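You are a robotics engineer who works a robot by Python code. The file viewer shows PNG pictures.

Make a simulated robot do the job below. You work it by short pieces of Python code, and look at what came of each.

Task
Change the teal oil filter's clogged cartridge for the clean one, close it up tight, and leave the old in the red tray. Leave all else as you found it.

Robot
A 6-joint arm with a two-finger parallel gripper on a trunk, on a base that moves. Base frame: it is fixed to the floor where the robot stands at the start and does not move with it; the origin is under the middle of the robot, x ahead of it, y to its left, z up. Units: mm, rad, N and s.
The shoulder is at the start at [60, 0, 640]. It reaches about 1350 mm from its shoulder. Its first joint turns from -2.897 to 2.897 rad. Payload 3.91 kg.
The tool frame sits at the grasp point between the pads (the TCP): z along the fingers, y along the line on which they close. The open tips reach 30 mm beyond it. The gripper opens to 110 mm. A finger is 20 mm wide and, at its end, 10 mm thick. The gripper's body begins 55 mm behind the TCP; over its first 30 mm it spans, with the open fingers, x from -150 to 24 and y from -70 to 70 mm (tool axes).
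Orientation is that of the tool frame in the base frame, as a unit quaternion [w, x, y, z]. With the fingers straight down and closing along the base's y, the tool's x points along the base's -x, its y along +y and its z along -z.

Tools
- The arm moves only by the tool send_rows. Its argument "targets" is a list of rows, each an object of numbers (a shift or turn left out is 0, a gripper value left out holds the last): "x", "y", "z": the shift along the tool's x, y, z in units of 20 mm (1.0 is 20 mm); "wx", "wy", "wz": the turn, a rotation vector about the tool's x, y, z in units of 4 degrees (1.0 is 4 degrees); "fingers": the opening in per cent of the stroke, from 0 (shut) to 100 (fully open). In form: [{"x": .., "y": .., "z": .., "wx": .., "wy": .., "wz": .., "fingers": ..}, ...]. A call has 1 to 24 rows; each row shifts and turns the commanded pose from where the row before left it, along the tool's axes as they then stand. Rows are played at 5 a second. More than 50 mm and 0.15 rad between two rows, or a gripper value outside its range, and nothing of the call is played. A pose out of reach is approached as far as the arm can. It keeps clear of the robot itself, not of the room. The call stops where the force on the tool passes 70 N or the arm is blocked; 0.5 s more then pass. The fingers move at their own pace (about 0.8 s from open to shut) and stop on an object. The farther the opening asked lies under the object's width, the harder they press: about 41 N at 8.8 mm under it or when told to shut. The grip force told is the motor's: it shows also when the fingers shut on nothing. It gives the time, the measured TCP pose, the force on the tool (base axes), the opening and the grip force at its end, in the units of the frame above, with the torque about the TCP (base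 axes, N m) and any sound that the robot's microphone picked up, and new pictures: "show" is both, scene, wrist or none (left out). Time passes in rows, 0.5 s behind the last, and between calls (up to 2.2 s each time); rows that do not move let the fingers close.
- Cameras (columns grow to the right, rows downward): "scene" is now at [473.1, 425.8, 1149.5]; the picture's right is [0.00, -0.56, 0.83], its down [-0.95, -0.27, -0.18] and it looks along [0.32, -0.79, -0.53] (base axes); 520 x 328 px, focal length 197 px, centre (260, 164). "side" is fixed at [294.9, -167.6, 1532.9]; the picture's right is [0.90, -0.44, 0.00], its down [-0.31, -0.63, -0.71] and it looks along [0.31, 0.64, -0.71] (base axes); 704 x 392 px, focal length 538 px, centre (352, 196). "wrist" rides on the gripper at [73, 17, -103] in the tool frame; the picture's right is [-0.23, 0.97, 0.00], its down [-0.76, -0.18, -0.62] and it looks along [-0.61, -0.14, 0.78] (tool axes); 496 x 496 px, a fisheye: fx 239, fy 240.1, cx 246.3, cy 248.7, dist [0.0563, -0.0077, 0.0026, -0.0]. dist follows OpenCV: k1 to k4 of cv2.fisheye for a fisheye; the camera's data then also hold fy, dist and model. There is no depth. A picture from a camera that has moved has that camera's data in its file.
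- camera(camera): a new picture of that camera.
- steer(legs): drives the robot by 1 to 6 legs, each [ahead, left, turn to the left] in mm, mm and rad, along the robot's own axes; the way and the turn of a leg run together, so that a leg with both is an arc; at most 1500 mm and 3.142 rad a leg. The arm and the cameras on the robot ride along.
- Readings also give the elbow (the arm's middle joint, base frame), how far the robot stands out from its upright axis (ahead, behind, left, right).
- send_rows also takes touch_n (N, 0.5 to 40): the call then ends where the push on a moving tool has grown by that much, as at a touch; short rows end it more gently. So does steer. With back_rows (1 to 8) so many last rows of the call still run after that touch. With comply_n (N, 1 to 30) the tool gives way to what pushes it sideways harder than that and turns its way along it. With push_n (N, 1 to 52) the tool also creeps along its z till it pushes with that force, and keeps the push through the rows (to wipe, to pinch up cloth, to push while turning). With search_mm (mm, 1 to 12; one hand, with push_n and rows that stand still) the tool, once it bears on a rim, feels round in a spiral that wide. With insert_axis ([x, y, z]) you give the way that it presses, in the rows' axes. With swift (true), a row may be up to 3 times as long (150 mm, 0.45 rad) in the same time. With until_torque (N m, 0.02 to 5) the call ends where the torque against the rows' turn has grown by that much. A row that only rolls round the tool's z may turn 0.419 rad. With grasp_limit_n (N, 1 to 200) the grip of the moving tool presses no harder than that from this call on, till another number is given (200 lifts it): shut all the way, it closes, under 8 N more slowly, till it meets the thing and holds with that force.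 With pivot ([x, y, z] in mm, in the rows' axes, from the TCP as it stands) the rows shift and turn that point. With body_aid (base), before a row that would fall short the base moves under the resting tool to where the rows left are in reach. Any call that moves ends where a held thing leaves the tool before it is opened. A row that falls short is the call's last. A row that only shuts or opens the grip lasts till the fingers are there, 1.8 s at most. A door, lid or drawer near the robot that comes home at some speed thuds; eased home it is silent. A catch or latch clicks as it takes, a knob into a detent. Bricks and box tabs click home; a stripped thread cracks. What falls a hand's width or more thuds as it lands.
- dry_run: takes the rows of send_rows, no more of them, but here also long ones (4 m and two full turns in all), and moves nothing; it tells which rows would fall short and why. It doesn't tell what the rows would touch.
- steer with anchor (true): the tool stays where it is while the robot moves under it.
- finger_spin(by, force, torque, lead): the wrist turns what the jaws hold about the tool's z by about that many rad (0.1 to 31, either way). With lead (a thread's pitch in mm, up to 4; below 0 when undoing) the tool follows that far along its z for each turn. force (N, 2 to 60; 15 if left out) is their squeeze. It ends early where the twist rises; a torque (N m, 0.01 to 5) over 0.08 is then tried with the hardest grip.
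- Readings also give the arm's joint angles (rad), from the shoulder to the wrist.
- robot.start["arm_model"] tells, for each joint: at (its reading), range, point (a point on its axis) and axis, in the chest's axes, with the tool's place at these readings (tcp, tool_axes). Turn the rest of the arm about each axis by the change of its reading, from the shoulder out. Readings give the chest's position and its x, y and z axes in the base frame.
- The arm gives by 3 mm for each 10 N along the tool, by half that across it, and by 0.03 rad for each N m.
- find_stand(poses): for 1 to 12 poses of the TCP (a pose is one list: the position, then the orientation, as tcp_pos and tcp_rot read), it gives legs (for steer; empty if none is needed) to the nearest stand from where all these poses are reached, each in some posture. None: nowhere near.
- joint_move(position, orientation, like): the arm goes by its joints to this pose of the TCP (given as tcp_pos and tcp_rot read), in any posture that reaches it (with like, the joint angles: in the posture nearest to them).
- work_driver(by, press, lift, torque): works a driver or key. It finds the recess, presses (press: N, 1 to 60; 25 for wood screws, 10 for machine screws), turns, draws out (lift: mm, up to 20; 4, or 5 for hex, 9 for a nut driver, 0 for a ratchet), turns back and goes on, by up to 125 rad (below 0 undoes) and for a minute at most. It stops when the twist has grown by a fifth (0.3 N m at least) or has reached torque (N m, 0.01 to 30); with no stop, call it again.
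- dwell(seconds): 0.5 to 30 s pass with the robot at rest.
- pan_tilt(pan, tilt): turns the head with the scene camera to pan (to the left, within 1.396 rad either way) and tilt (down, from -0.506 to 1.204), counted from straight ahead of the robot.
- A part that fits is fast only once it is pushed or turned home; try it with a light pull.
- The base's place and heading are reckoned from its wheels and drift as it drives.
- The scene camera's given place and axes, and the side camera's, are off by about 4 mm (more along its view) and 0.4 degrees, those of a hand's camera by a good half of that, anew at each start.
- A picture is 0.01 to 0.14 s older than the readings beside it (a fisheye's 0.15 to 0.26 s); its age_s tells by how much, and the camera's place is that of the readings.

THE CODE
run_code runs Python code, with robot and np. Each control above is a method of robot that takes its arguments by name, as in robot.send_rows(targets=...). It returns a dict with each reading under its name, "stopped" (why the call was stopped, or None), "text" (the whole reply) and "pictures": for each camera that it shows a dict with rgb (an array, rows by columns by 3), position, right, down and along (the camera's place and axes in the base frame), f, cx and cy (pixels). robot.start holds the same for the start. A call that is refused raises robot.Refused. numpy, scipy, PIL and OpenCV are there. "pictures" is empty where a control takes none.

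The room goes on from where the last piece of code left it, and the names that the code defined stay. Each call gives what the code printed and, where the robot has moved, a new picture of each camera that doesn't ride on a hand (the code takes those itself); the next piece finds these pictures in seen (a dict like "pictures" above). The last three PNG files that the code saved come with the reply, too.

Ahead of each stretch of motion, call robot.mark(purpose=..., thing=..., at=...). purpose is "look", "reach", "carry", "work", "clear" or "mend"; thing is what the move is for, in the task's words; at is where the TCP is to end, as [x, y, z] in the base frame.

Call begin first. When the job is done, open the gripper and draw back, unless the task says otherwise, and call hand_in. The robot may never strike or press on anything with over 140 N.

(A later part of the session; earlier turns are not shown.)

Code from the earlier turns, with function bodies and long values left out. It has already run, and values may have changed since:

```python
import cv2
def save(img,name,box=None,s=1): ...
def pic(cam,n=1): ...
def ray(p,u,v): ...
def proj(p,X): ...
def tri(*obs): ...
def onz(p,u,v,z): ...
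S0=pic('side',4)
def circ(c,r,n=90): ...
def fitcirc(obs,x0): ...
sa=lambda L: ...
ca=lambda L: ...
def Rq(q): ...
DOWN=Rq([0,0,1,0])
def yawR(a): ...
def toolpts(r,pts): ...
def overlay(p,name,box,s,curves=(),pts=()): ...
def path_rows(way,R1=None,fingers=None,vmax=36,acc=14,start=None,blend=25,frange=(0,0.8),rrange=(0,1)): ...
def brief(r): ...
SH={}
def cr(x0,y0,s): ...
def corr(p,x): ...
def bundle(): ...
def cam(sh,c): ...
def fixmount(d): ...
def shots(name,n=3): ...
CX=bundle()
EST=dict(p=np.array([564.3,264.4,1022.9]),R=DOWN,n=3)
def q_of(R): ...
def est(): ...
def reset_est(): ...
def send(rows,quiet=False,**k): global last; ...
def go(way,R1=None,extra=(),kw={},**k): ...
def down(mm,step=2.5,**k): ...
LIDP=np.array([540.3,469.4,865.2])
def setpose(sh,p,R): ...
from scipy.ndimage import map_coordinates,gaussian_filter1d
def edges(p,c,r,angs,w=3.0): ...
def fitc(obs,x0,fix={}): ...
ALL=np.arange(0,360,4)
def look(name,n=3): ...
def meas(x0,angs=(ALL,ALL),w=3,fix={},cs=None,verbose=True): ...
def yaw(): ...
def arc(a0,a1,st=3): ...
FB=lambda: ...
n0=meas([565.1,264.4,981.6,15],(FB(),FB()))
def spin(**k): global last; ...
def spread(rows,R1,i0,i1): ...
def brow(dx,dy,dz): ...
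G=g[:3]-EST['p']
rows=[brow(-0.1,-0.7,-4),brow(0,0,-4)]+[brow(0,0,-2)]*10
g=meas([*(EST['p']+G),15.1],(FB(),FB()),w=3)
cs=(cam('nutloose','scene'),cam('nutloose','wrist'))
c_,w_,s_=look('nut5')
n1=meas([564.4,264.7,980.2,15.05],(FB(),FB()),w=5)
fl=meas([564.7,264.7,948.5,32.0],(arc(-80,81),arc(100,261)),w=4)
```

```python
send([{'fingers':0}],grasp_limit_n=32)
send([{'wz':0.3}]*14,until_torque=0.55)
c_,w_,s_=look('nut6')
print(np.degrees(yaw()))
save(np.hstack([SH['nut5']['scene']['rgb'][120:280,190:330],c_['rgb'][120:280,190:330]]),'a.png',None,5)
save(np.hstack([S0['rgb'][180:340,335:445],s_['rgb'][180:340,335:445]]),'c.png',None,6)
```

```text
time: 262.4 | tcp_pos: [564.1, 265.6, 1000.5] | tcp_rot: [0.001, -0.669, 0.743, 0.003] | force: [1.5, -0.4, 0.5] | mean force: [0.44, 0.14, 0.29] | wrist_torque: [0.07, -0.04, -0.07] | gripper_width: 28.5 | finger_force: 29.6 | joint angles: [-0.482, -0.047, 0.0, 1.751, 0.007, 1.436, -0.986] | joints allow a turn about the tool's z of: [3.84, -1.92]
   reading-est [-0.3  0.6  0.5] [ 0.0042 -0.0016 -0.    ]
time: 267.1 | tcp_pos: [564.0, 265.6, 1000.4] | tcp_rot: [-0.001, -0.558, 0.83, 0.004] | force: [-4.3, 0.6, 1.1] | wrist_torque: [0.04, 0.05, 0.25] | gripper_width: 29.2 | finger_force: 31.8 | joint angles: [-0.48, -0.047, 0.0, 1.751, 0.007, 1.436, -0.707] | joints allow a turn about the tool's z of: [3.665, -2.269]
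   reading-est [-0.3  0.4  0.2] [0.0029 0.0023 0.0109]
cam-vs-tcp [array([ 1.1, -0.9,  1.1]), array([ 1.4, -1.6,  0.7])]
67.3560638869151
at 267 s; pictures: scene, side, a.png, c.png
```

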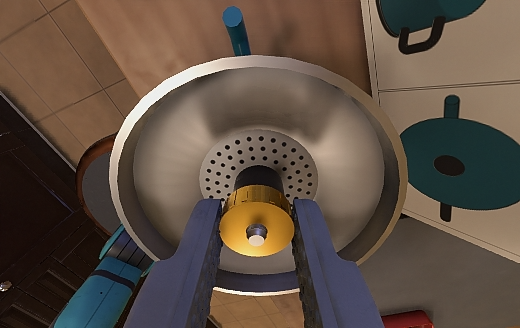

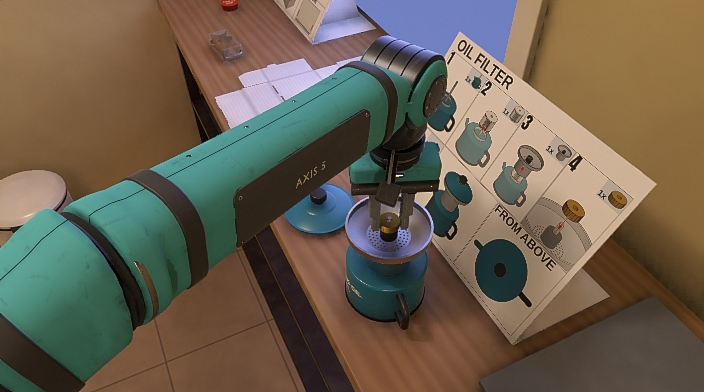

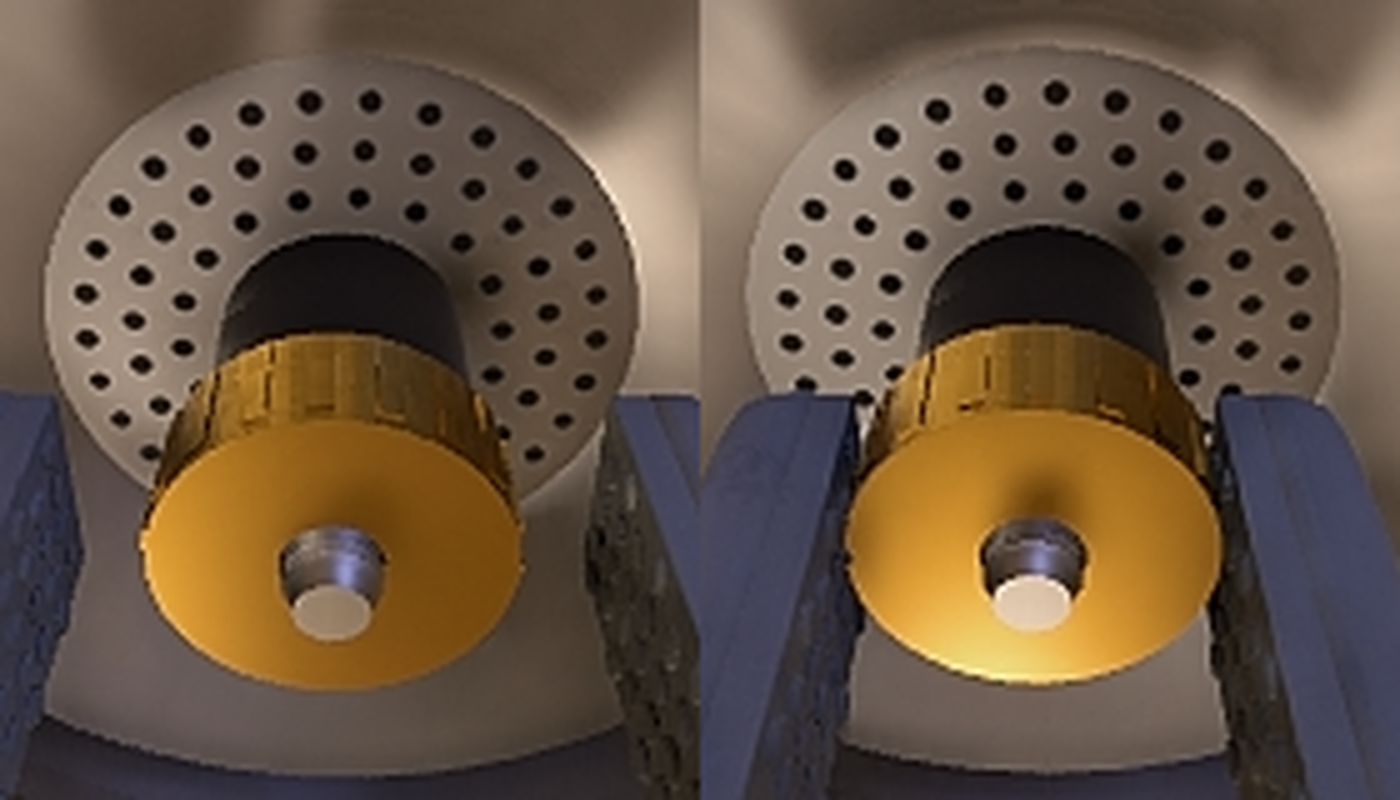

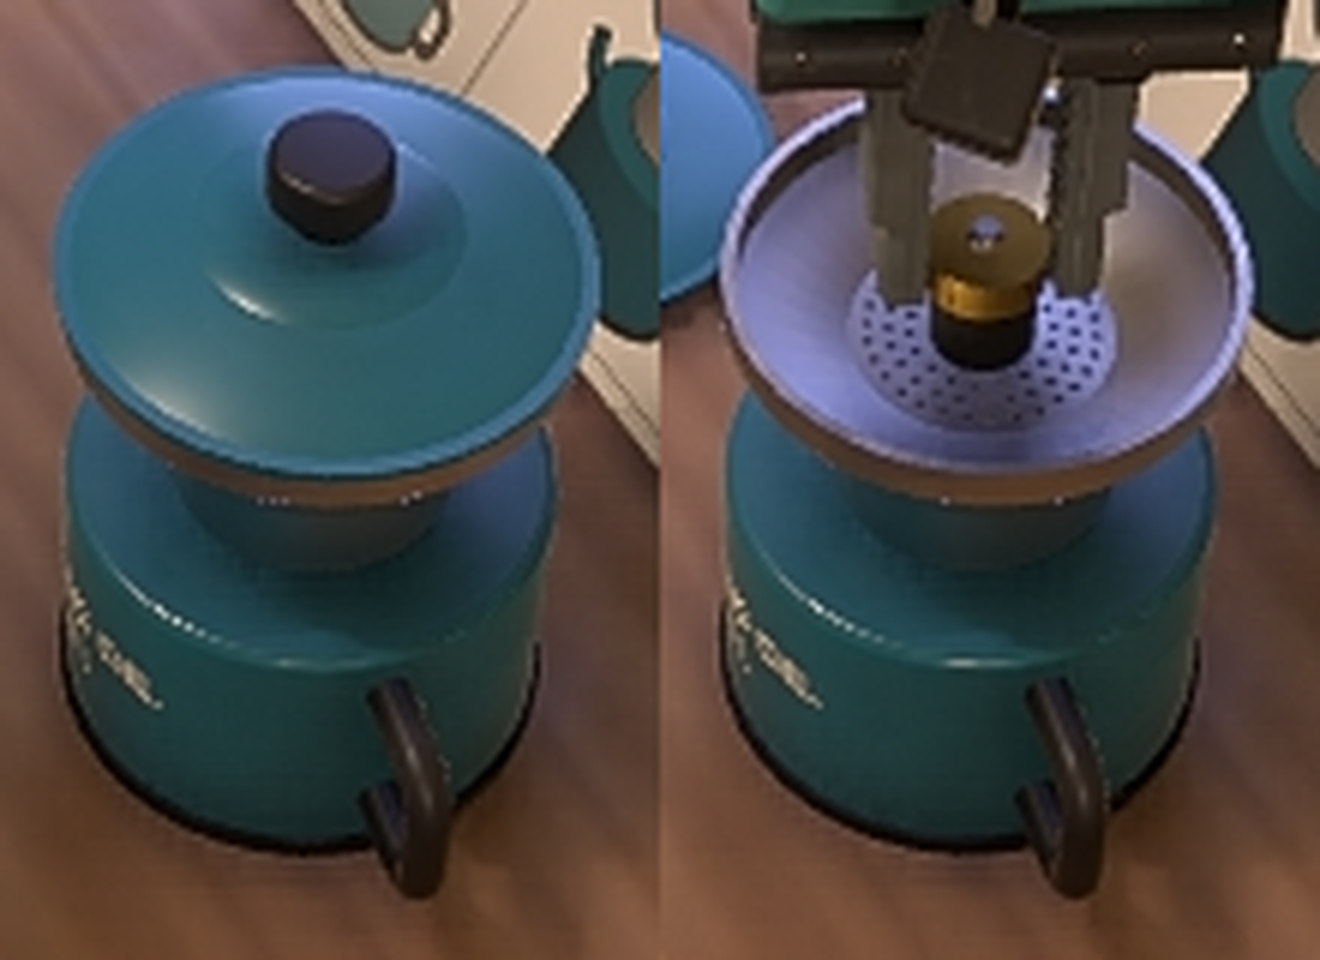

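```python
def unwrap(sh,z0,cn='scene'):
    cs=(cam(sh,'scene'),cam(sh,'wrist'));y=np.degrees((SH[sh]['R']*DOWN.inv()).as_rotvec()[2])
    an=np.r_[np.arange(-55,56,3),np.arange(125,236,3)]+y
    x=meas([564.3,264.8,z0,15.05],(an,an),w=4,cs=cs,verbose=False)
    p=cs[0];x=fitc([(p,edges(p,x[:3],x[3],an,1.5))],x,{2:x[2]})[0]
    A=np.radians(np.arange(-70,160,0.2));Z=x[2]-np.arange(-1,13,0.12)
    X=np.stack([np.tile(x[0]+15.1*np.cos(A),len(Z)),np.tile(x[1]+15.1*np.sin(A),len(Z)),np.repeat(Z,len(A))],1)
    uv=proj(p,X)-0.5
    im=np.stack([map_coordinates(p['rgb'][...,k].astype(float),[uv[:,1],uv[:,0]],order=3) for k in range(3)],1).reshape(len(Z),len(A),3)
    m=np.abs(np.degrees(A)-y)<62;im=im*(120/im[20:-20][:,m,0].mean());im[:,~m]=0
    return np.clip(im,0,255)
ims=[unwrap(s,z) for s,z in (('overnut',981.6),('nutloose',980.9),('nut1',982.6),('nut2',984),('nuton',985.1),('nut4',982.3),('nut5',980.4),('nut6',980.6))]
im=np.vstack(ims).astype(np.uint8).copy()
for a_ in range(-60,160,20):
    for j in range(8): cv2.line(im,((a_+70)*5,j*117),((a_+70)*5,j*117+8),(0,255,255),1)
save(im,'a.png',None,1.2)
```

```text
at 267 s; pictures: a.png
```

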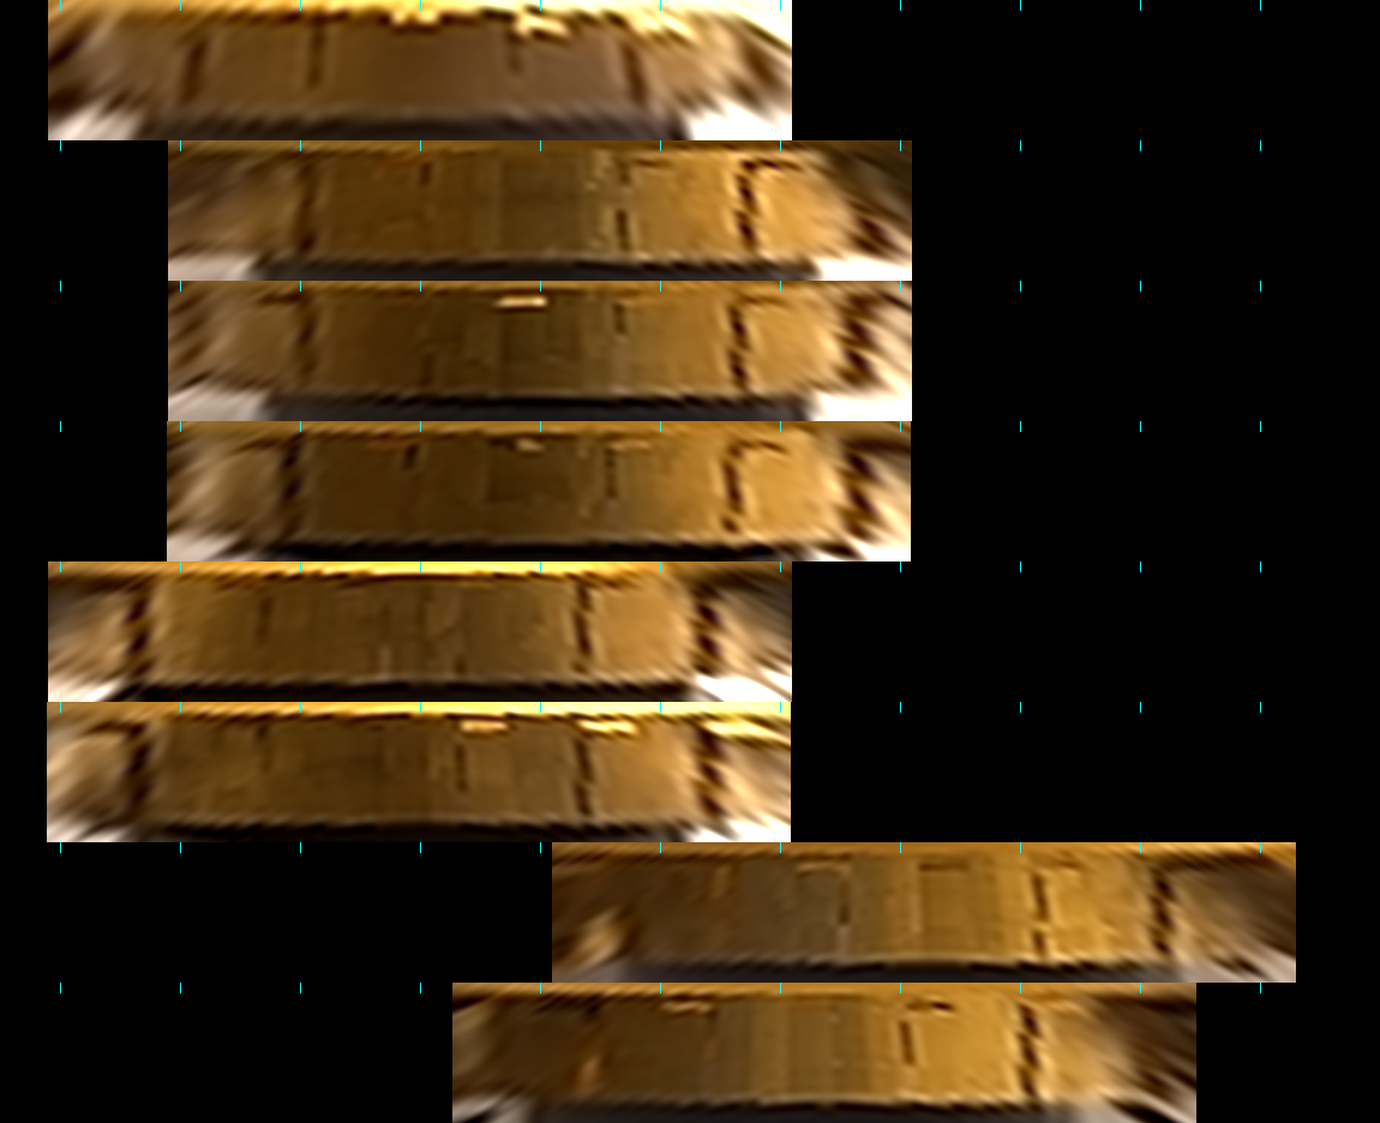

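```python
send([{'fingers':0},{}]+[{'wz':1.0}]*4,until_torque=0.5,grasp_limit_n=200)
c_,w_,s_=look('nut7')
print(np.degrees(yaw()))
ims=[unwrap(s,z) for s,z in (('nut5',980.4),('nut6',980.6),('nut7',980.6))]
im=np.vstack(ims).astype(np.uint8).copy()
for a_ in range(-60,160,20):
    for j in range(3): cv2.line(im,((a_+70)*5,j*117),((a_+70)*5,j*117+8),(0,255,255),1)
save(im,'a.png',None,1.2)
n1=meas([564.4,264.7,980.2,15.05],(FB(),FB()),w=4);fl=meas([564.7,264.7,948.5,32.0],(arc(-80,81),arc(100,261)),w=4);print(n1[2]-fl[2])
```

```text
time: 268.9 | tcp_pos: [564.0, 266.2, 1000.3] | tcp_rot: [0.002, -0.436, 0.9, 0.005] | force: [-1.0, 1.4, 1.2] | wrist_torque: [0.04, -0.09, 0.16] | gripper_width: 28.0 | finger_force: 38.0 | joint angles: [-0.482, -0.047, 0.0, 1.751, 0.009, 1.433, -0.422] | joints allow a turn about the tool's z of: [3.316, -2.443]
   reading-est [-0.2  0.9  0.1] [ 0.0074 -0.0036  0.0059]
cam-vs-tcp [array([ 1.4, -1.2,  0.9]), array([ 1.3, -1.8,  1.1])]
51.440813870845105
[564.   265.87 980.52  14.99] 0.15 130 [array([563.87, 266.01]), array([564.2 , 265.65])] rel [ -0.15   0.29 -19.73]
[564.29 265.71 949.25  31.93] 0.1 91 [array([564.09, 265.92]), array([564.37, 265.63])] rel [  0.14   0.13 -51.  ]
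31.269999999999982
at 269 s; pictures: scene, side, a.png
```

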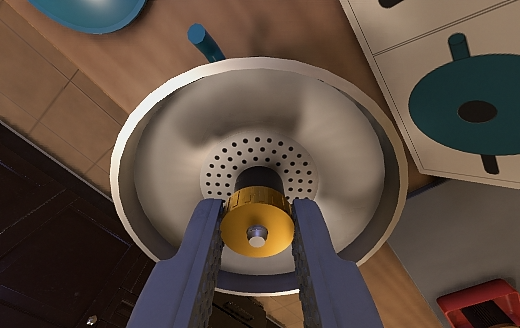

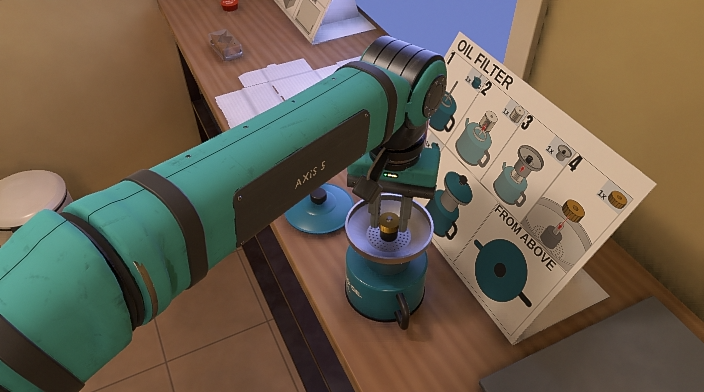

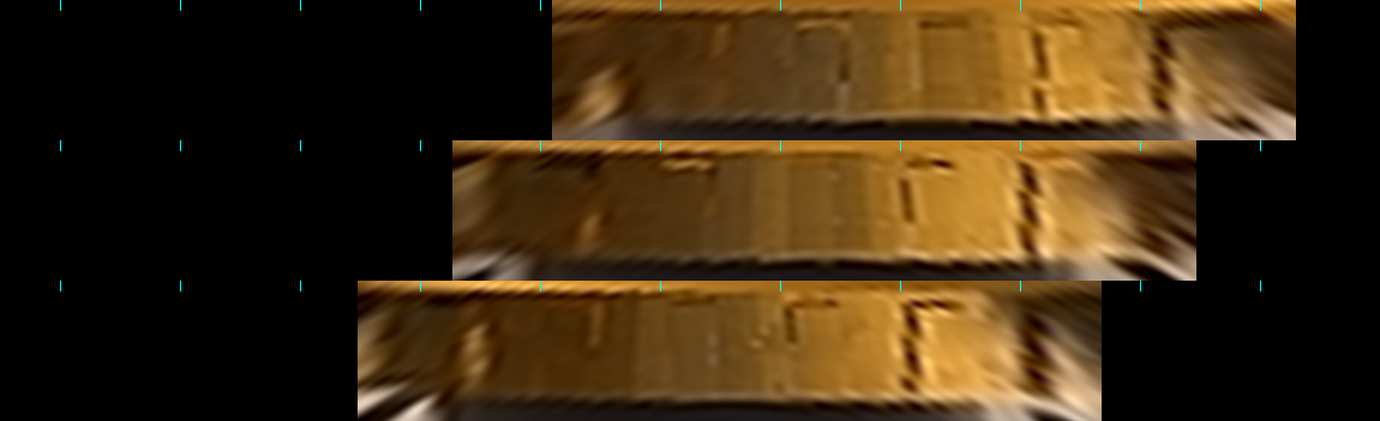

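```python
send([{'wz':0.6}]*3+[{},{}],until_torque=0.6)
c_,w_,s_=look('nut8')
print(np.degrees(yaw()))
ims=[unwrap(s,z) for s,z in (('nut6',980.6),('nut7',980.6),('nut8',980.6))]
im=np.vstack(ims).astype(np.uint8).copy()
for a_ in range(-60,160,20):
    for j in range(3): cv2.line(im,((a_+70)*5,j*117),((a_+70)*5,j*117+8),(0,255,255),1)
save(im,'a.png',None,1.2)
```

```text
time: 270.8 | tcp_pos: [564.4, 266.4, 1000.6] | tcp_rot: [-0.001, -0.379, 0.925, 0.003] | force: [-3.2, 2.1, -0.6] | mean force: [-2.6, 2.29, -0.1] | wrist_torque: [0.05, -0.01, 0.27] | gripper_width: 28.8 | finger_force: 38.9 | joint angles: [-0.482, -0.045, 0.0, 1.749, 0.007, 1.436, -0.295] | joints allow a turn about the tool's z of: [3.142, -2.618]
   reading-est [0.2 0.8 0.4] [-0.0004  0.0007  0.0056]
cam-vs-tcp [array([ 1.3, -1.4,  0.8]), array([ 0.5, -1.6, -0.4])]
44.32077734561969
at 271 s; pictures: scene, side, a.png
```

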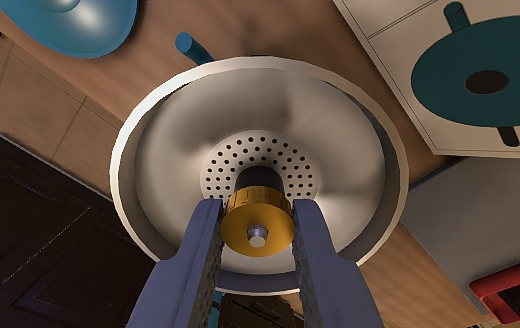

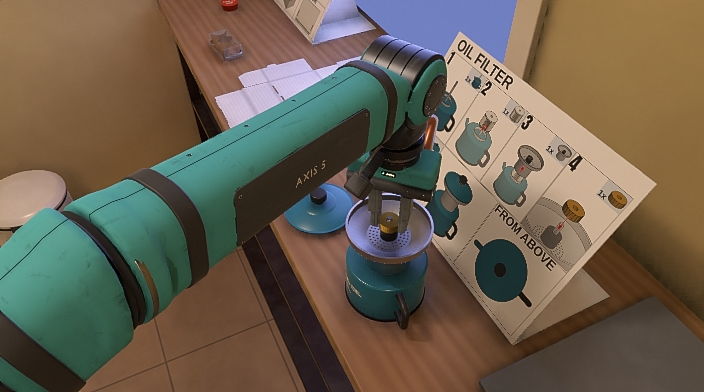

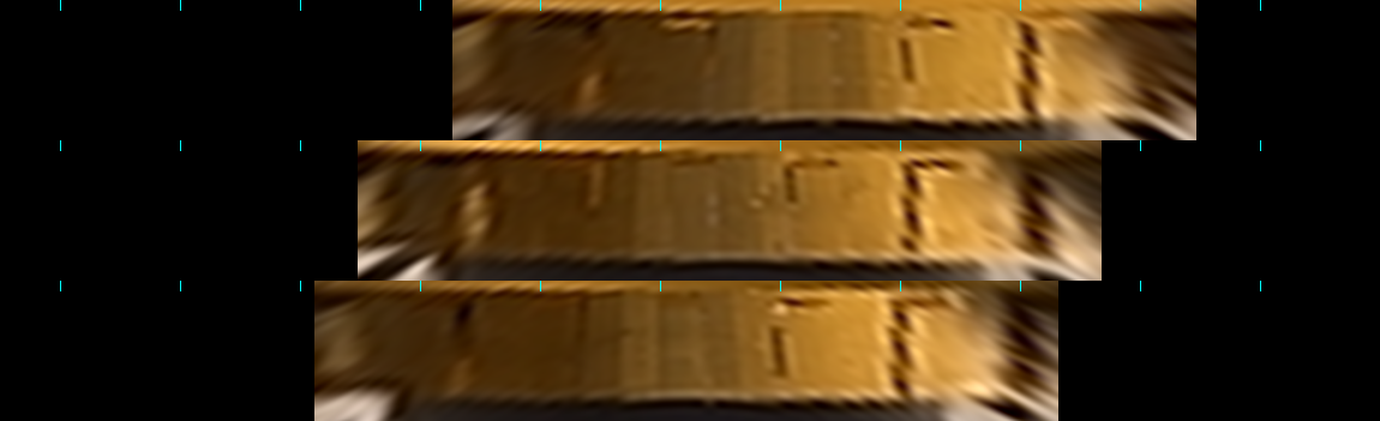

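```python
p=EST['p'].copy()
robot.mark(purpose='clear',thing='brass nut',at=[p[0],p[1],1040])
send([{'fingers':48/1.1}],quiet=True)
robot.mark(purpose='reach',thing='oil filter lid',at=[LIDP[0],LIDP[1],880])
go([[p[0],p[1],1048],[*LIDP[:2],1040],[*LIDP[:2],910]],DOWN,blend=[22,55],extra=[{},{},{}],vmax=30,acc=10,rrange=(0.08,0.7))
c_,w_,s_=look('overlid2')
l=meas([LIDP[0],LIDP[1],830,64],w=4)
save(w_['rgb'],'b.png',(100,70,400,330),3)
save(np.hstack([SH['liddown']['side']['rgb'][185:275,340:440],s_['rgb'][185:275,340:440]]),'c.png',None,7)
```

```text
time: 275.1 | tcp_pos: [542.4, 470.4, 909.7] | tcp_rot: [-0.001, 0.0, 1.0, -0.002] | force: [-0.2, -0.3, -1.0] | mean force: [0.06, 0.0, -0.27] | wrist_torque: [0.01, 0.04, 0.02] | gripper_width: 48.4 | finger_force: 0.0 | joint angles: [-0.773, 0.145, 0.0, 1.698, -0.002, 1.3, 0.775] | joints allow a turn about the tool's z of: [2.094, -3.665]
   reading-est [ 2.1  1.  -0.3] [-0.004  0.002 -0.   ]
cam-vs-tcp [array([ 0.3, -1.2,  0.6]), array([-0.1, -2.7, -0.3])]
[538.45 469.41 829.74  63.96] 0.1 165 [array([538.42, 469.31]), array([538.47, 469.51])] rel [ -2.48  -0.29 -80.17]
at 275 s; pictures: scene, side, b.png, c.png
```

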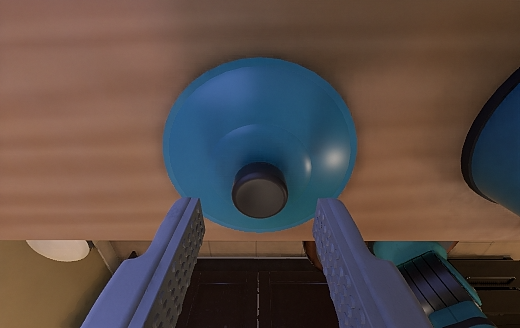

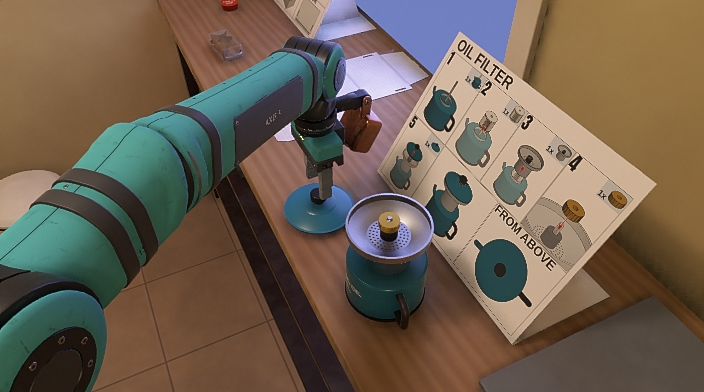

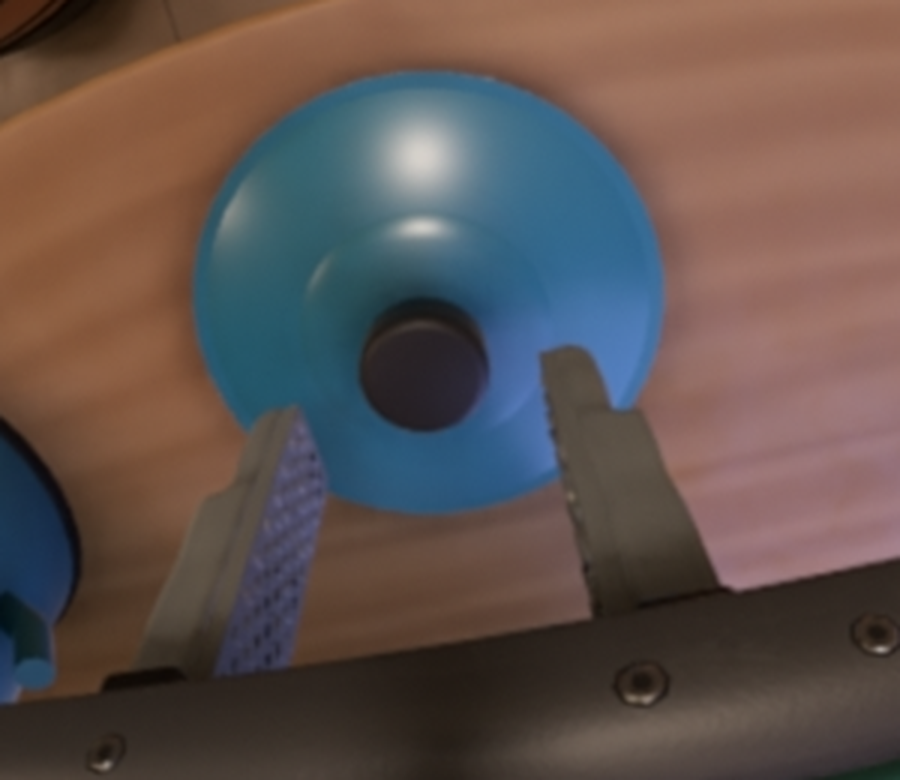

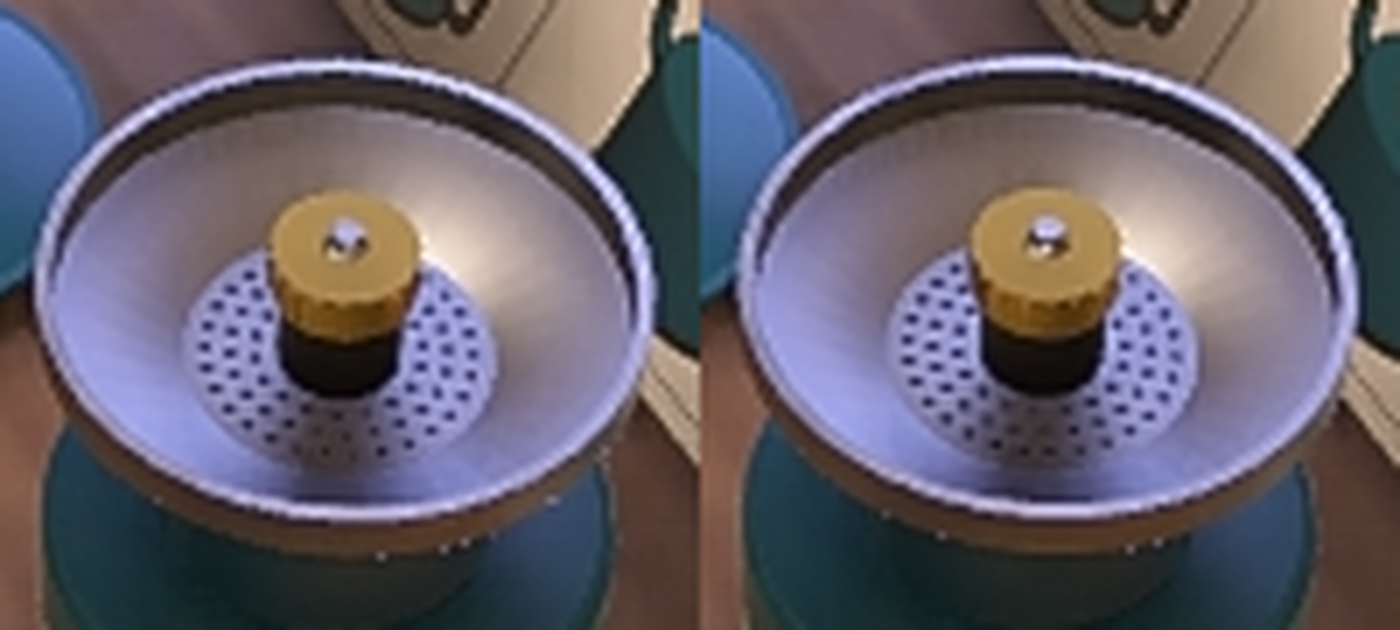

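```python
go([[l[0]-0.4,l[1],l[2]+48.5]],DOWN,vmax=14,acc=10,extra=[{'fingers':0},{}],kw=dict(grasp_limit_n=25))
c_,w_,s_=look('lidgrip2',2)
g=meas(l,w=4);G=g[:3]-EST['p']
robot.mark(purpose='carry',thing='oil filter lid',at=[564.6,265,1023])
send([{'z':-0.15},{'z':-0.2}])
c_,w_,s_=look('lidlift2',2)
g=meas([*(EST['p']+G),64],w=8)
```

```text
time: 277.5 | tcp_pos: [538.5, 468.8, 879.0] | tcp_rot: [0.0, 0.0, 1.0, -0.001] | force: [0.7, 0.3, 1.8] | mean force: [-0.58, 0.06, 1.35] | wrist_torque: [0.15, -0.03, 0.0] | gripper_width: 28.4 | finger_force: 24.1 | joint angles: [-0.777, 0.148, 0.0, 1.752, -0.002, 1.239, 0.778] | joints allow a turn about the tool's z of: [2.094, -3.665]
   reading-est [ 0.4 -0.6  0.8] [-0.002 -0.     0.   ]
cam-vs-tcp [array([-0.1, -1.1,  0.2]), array([-1.3, -1.6, -0.9])]
[539.61 469.32 829.34  64.01] 0.11 152 [array([539.58, 469.23]), array([539.62, 469.4 ])] rel [  1.42   0.09 -49.13]
time: 278.3 | tcp_pos: [538.1, 469.3, 884.5] | tcp_rot: [0.0, 0.0, 1.0, -0.001] | force: [0.0, -0.9, -0.4] | wrist_torque: [0.01, 0.0, 0.03] | gripper_width: 28.4 | finger_force: 23.8 | joint angles: [-0.777, 0.147, 0.0, 1.742, -0.002, 1.251, 0.778] | joints allow a turn about the tool's z of: [2.094, -3.665]
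   reading-est [-0.1  0.1 -1. ] [-0.0015 -0.      0.    ]
cam-vs-tcp [array([ 0.2, -0.7,  0.7]), array([-0.3, -1.2, -0.3])]
[539.59 469.31 836.01  64.01] 0.09 150 [array([539.57, 469.21]), array([539.61, 469.4 ])] rel [  1.43   0.06 -49.17]
at 278 s; pictures: scene, side
```

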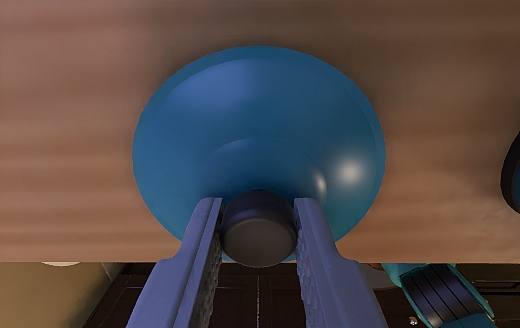

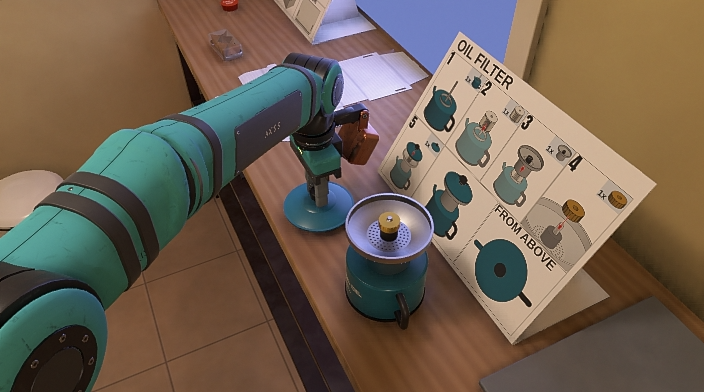

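```python
p=EST['p'].copy();t=np.array([564.6,265.0])-G[:2]
go([[p[0],p[1],1075],[*t,1075],[*t,1050]],DOWN,blend=[60,18],extra=[{},{},{}],vmax=26,acc=9)
c_,w_,s_=look('lidover',3)
g=meas([*(EST['p']+G),64],w=8)
for sh in ('overlid','lidgrip','nutover','lidover'):
    cs=(cam(sh,'scene'),cam(sh,'wrist'));s=cam(sh,'side')
    if sh!='nutover':
        x=meas([564.6,265,g[2] if sh=='lidover' else 975.2,64],w=4,cs=cs,verbose=False)
        print(sh,x,'side',fitc([(s,edges(s,x[:3],64,ALL,1.5))],x,{2:x[2]}))
save(w_['rgb'],'b.png',(100,70,400,330),3);save(s_['rgb'],'c.png',(320,130,470,340),5)
```

```text
time: 282.6 | tcp_pos: [562.4, 264.5, 1049.4] | tcp_rot: [-0.001, 0.0, 1.0, -0.001] | force: [0.9, 0.5, -0.7] | mean force: [0.02, -0.06, -0.96] | wrist_torque: [0.0, 0.01, -0.03] | gripper_width: 28.4 | finger_force: 24.2 | joint angles: [-0.485, -0.051, 0.0, 1.665, -0.002, 1.525, 0.485] | joints allow a turn about the tool's z of: [2.443, -3.491]
   reading-est [-0.8 -0.4 -0.6] [-0.002  0.002  0.   ]
cam-vs-tcp [array([ 0.4, -1.5,  0.9]), array([-0.5, -1.4, -1.1])]
[ 564.35  264.85 1000.83   63.9 ] 0.11 148 [array([564.36, 264.77]), array([564.32, 264.95])] rel [  1.41   0.07 -48.99]
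overlid [564.53 264.62 975.33  64.19] side (array([564.44, 264.54, 975.33,  63.81]), 0.12, 77)
lidgrip [563.69 264.5  975.02  63.95] side (array([564.75, 264.11, 975.02,  63.8 ]), 0.18, 83)
lidover [ 564.34  264.85 1000.84   63.9 ] side (array([ 564.  ,  262.96, 1000.84,   63.73]), 0.2, 71)
at 283 s; pictures: scene, side, b.png, c.png
```

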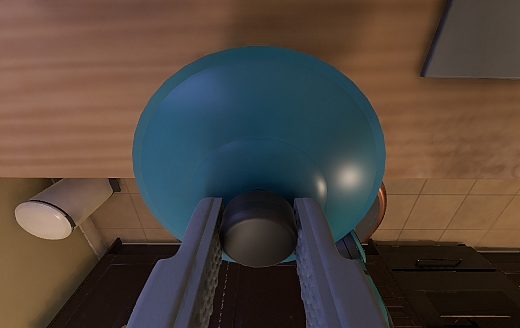

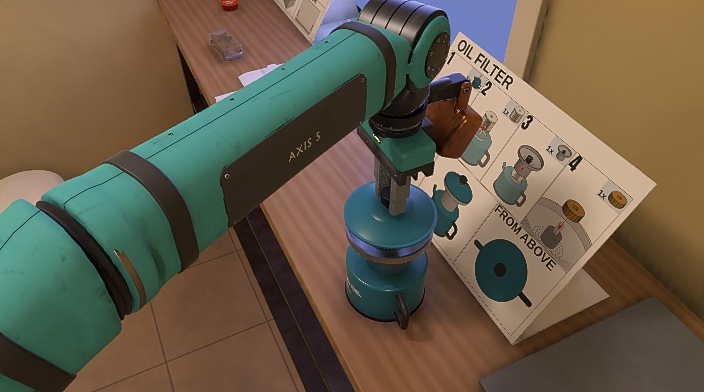

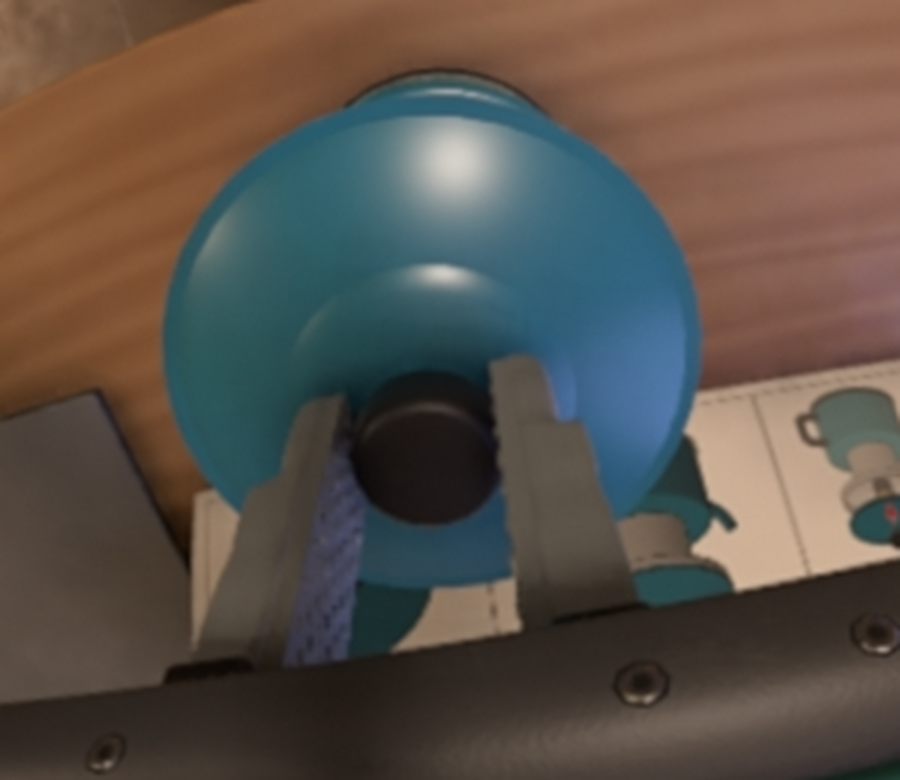

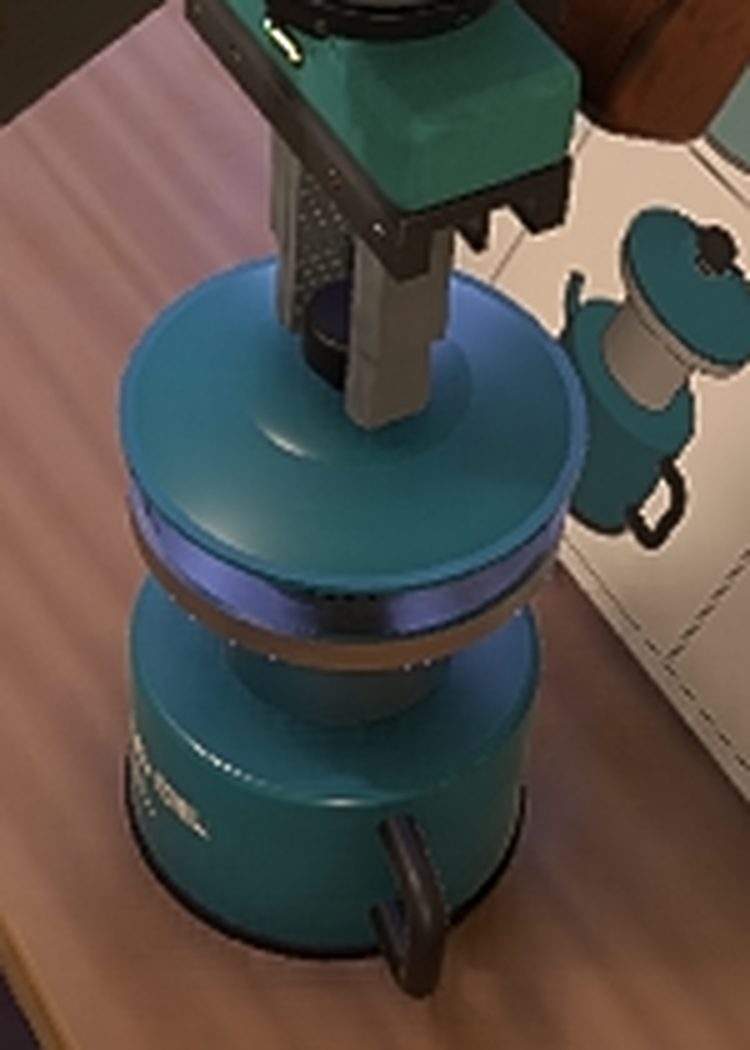

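```python
rows=[brow(0.4,0.8,-4.5),brow(0,0,-4.5),brow(0,0,-4)]+[brow(0,0,-2)]*10
send(rows,touch_n=8)
c_,w_,s_=look('lidseat',3)
g=meas([*(EST['p']+G),64],w=5)
print(fitc([(s_,edges(s_,[564.6,264.6,975.2],64,ALL,2))],g,{2:975.2}))
save(np.hstack([S0['rgb'][180:340,335:445],s_['rgb'][180:340,335:445]]),'c.png',None,6)
```

```text
time: 285.7 | tcp_pos: [563.7, 265.1, 1024.5] | tcp_rot: [0.0, 0.0, 1.0, -0.001] | force: [0.4, -0.8, -0.8] | wrist_torque: [0.02, 0.02, 0.02] | gripper_width: 28.4 | finger_force: 24.4 | joint angles: [-0.485, -0.051, 0.0, 1.71, -0.002, 1.48, 0.487] | joints allow a turn about the tool's z of: [2.443, -3.491] | stopped in row 13: the force on the tool changed by as much as was asked; the commanded pose now lies on the row's line, as far along as the tool got
   reading-est [ 0.4 -0.5  7.7] [-0.0015 -0.0005  0.    ]
cam-vs-tcp [array([-0.2, -0.9,  0.2]), array([-0.5, -0.5, -0. ])]
[564.83 265.48 975.57  63.89] 0.1 144 [array([564.83, 265.4 ]), array([564.82, 265.56])] rel [ 1.380e+00  4.000e-02 -4.893e+01]
(array([564.72, 264.27, 975.2 ,  63.85]), 0.19, 81)
at 286 s; pictures: scene, side, c.png
```

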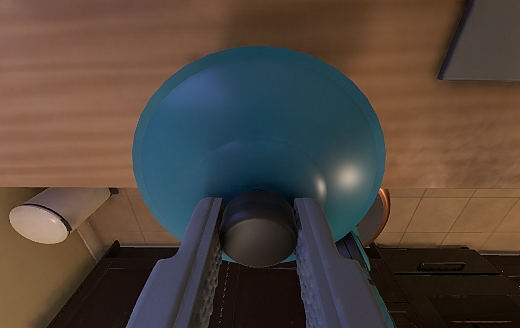

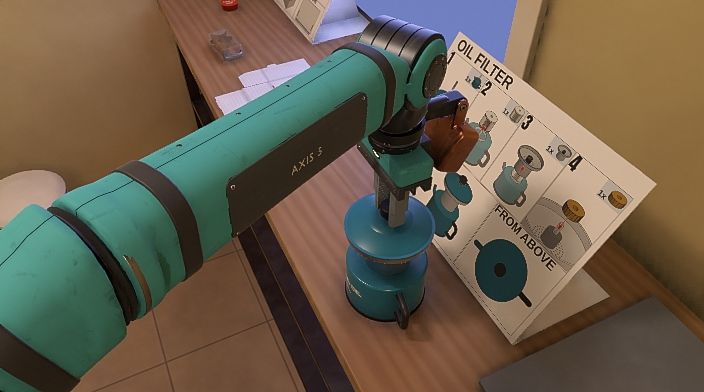

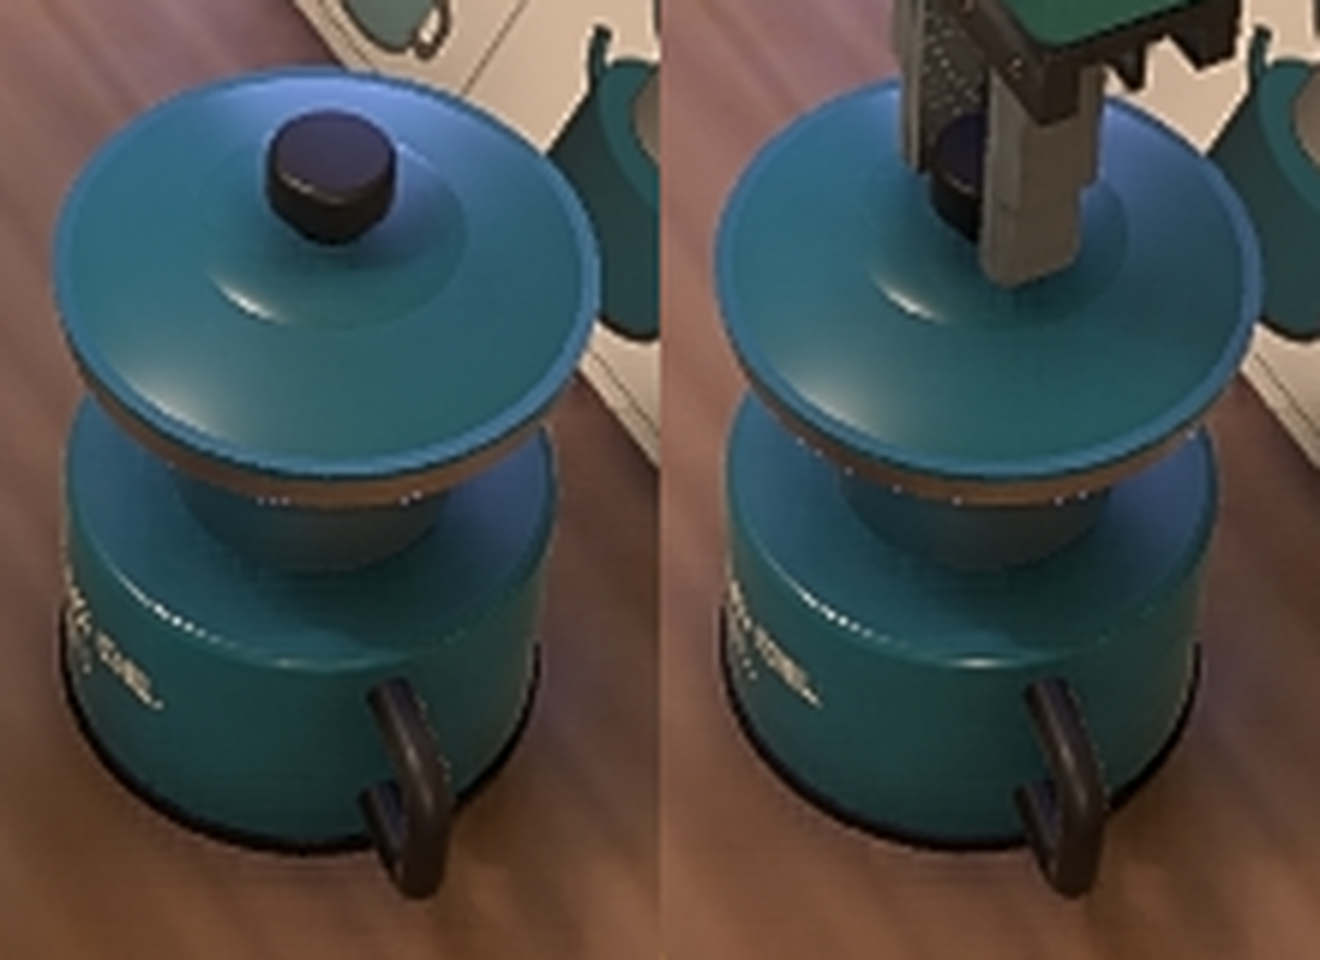

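```python
p=EST['p'].copy()
robot.mark(purpose='clear',thing='oil filter lid',at=[450,300,1120])
send([{'fingers':55/1.1}],quiet=True)
go([[p[0],p[1],1090],[450,300,1120]],DOWN,blend=[35],fingers=110,frange=(0.15,1),extra=[{},{}],vmax=28,acc=10)
c_,w_,s_=look('final',4)
s0=corr(S0,CX['side'])
for s in (s0,s_): print(fitc([(s,edges(s,[564.6,264.6,975.2],64,ALL,2))],[564.6,264.6,975.2,64],{2:975.2}))
save(np.hstack([S0['rgb'][180:340,335:445],s_['rgb'][180:340,335:445]]),'c.png',None,6)
save(w_['rgb'],'b.png',None,2)
save(SH['lidseat']['wrist']['rgb'],'a.png',(0,200,140,340),6)
```

```text
time: 288.7 | tcp_pos: [449.1, 300.6, 1118.9] | tcp_rot: [0.003, 0.001, 1.0, 0.001] | force: [0.2, -0.3, -0.1] | mean force: [-0.47, 0.08, -0.24] | wrist_torque: [0.0, -0.03, 0.0] | gripper_width: 110.1 | finger_force: 0.0 | joint angles: [-0.658, -0.168, 0.0, 1.653, -0.002, 1.651, 0.66] | joints allow a turn about the tool's z of: [2.269, -3.665]
   reading-est [-0.9  0.6 -1.1] [ 0.002 -0.006 -0.002]
cam-vs-tcp [array([ 0.3, -1.4,  0.8]), array([ 0.4, -1.9,  0.3])]
(array([564.49, 264.67, 975.2 ,  63.87]), 0.17, 88)
(array([564.68, 264.26, 975.2 ,  63.83]), 0.17, 83)
at 289 s; pictures: scene, side, c.png, b.png, a.png
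```

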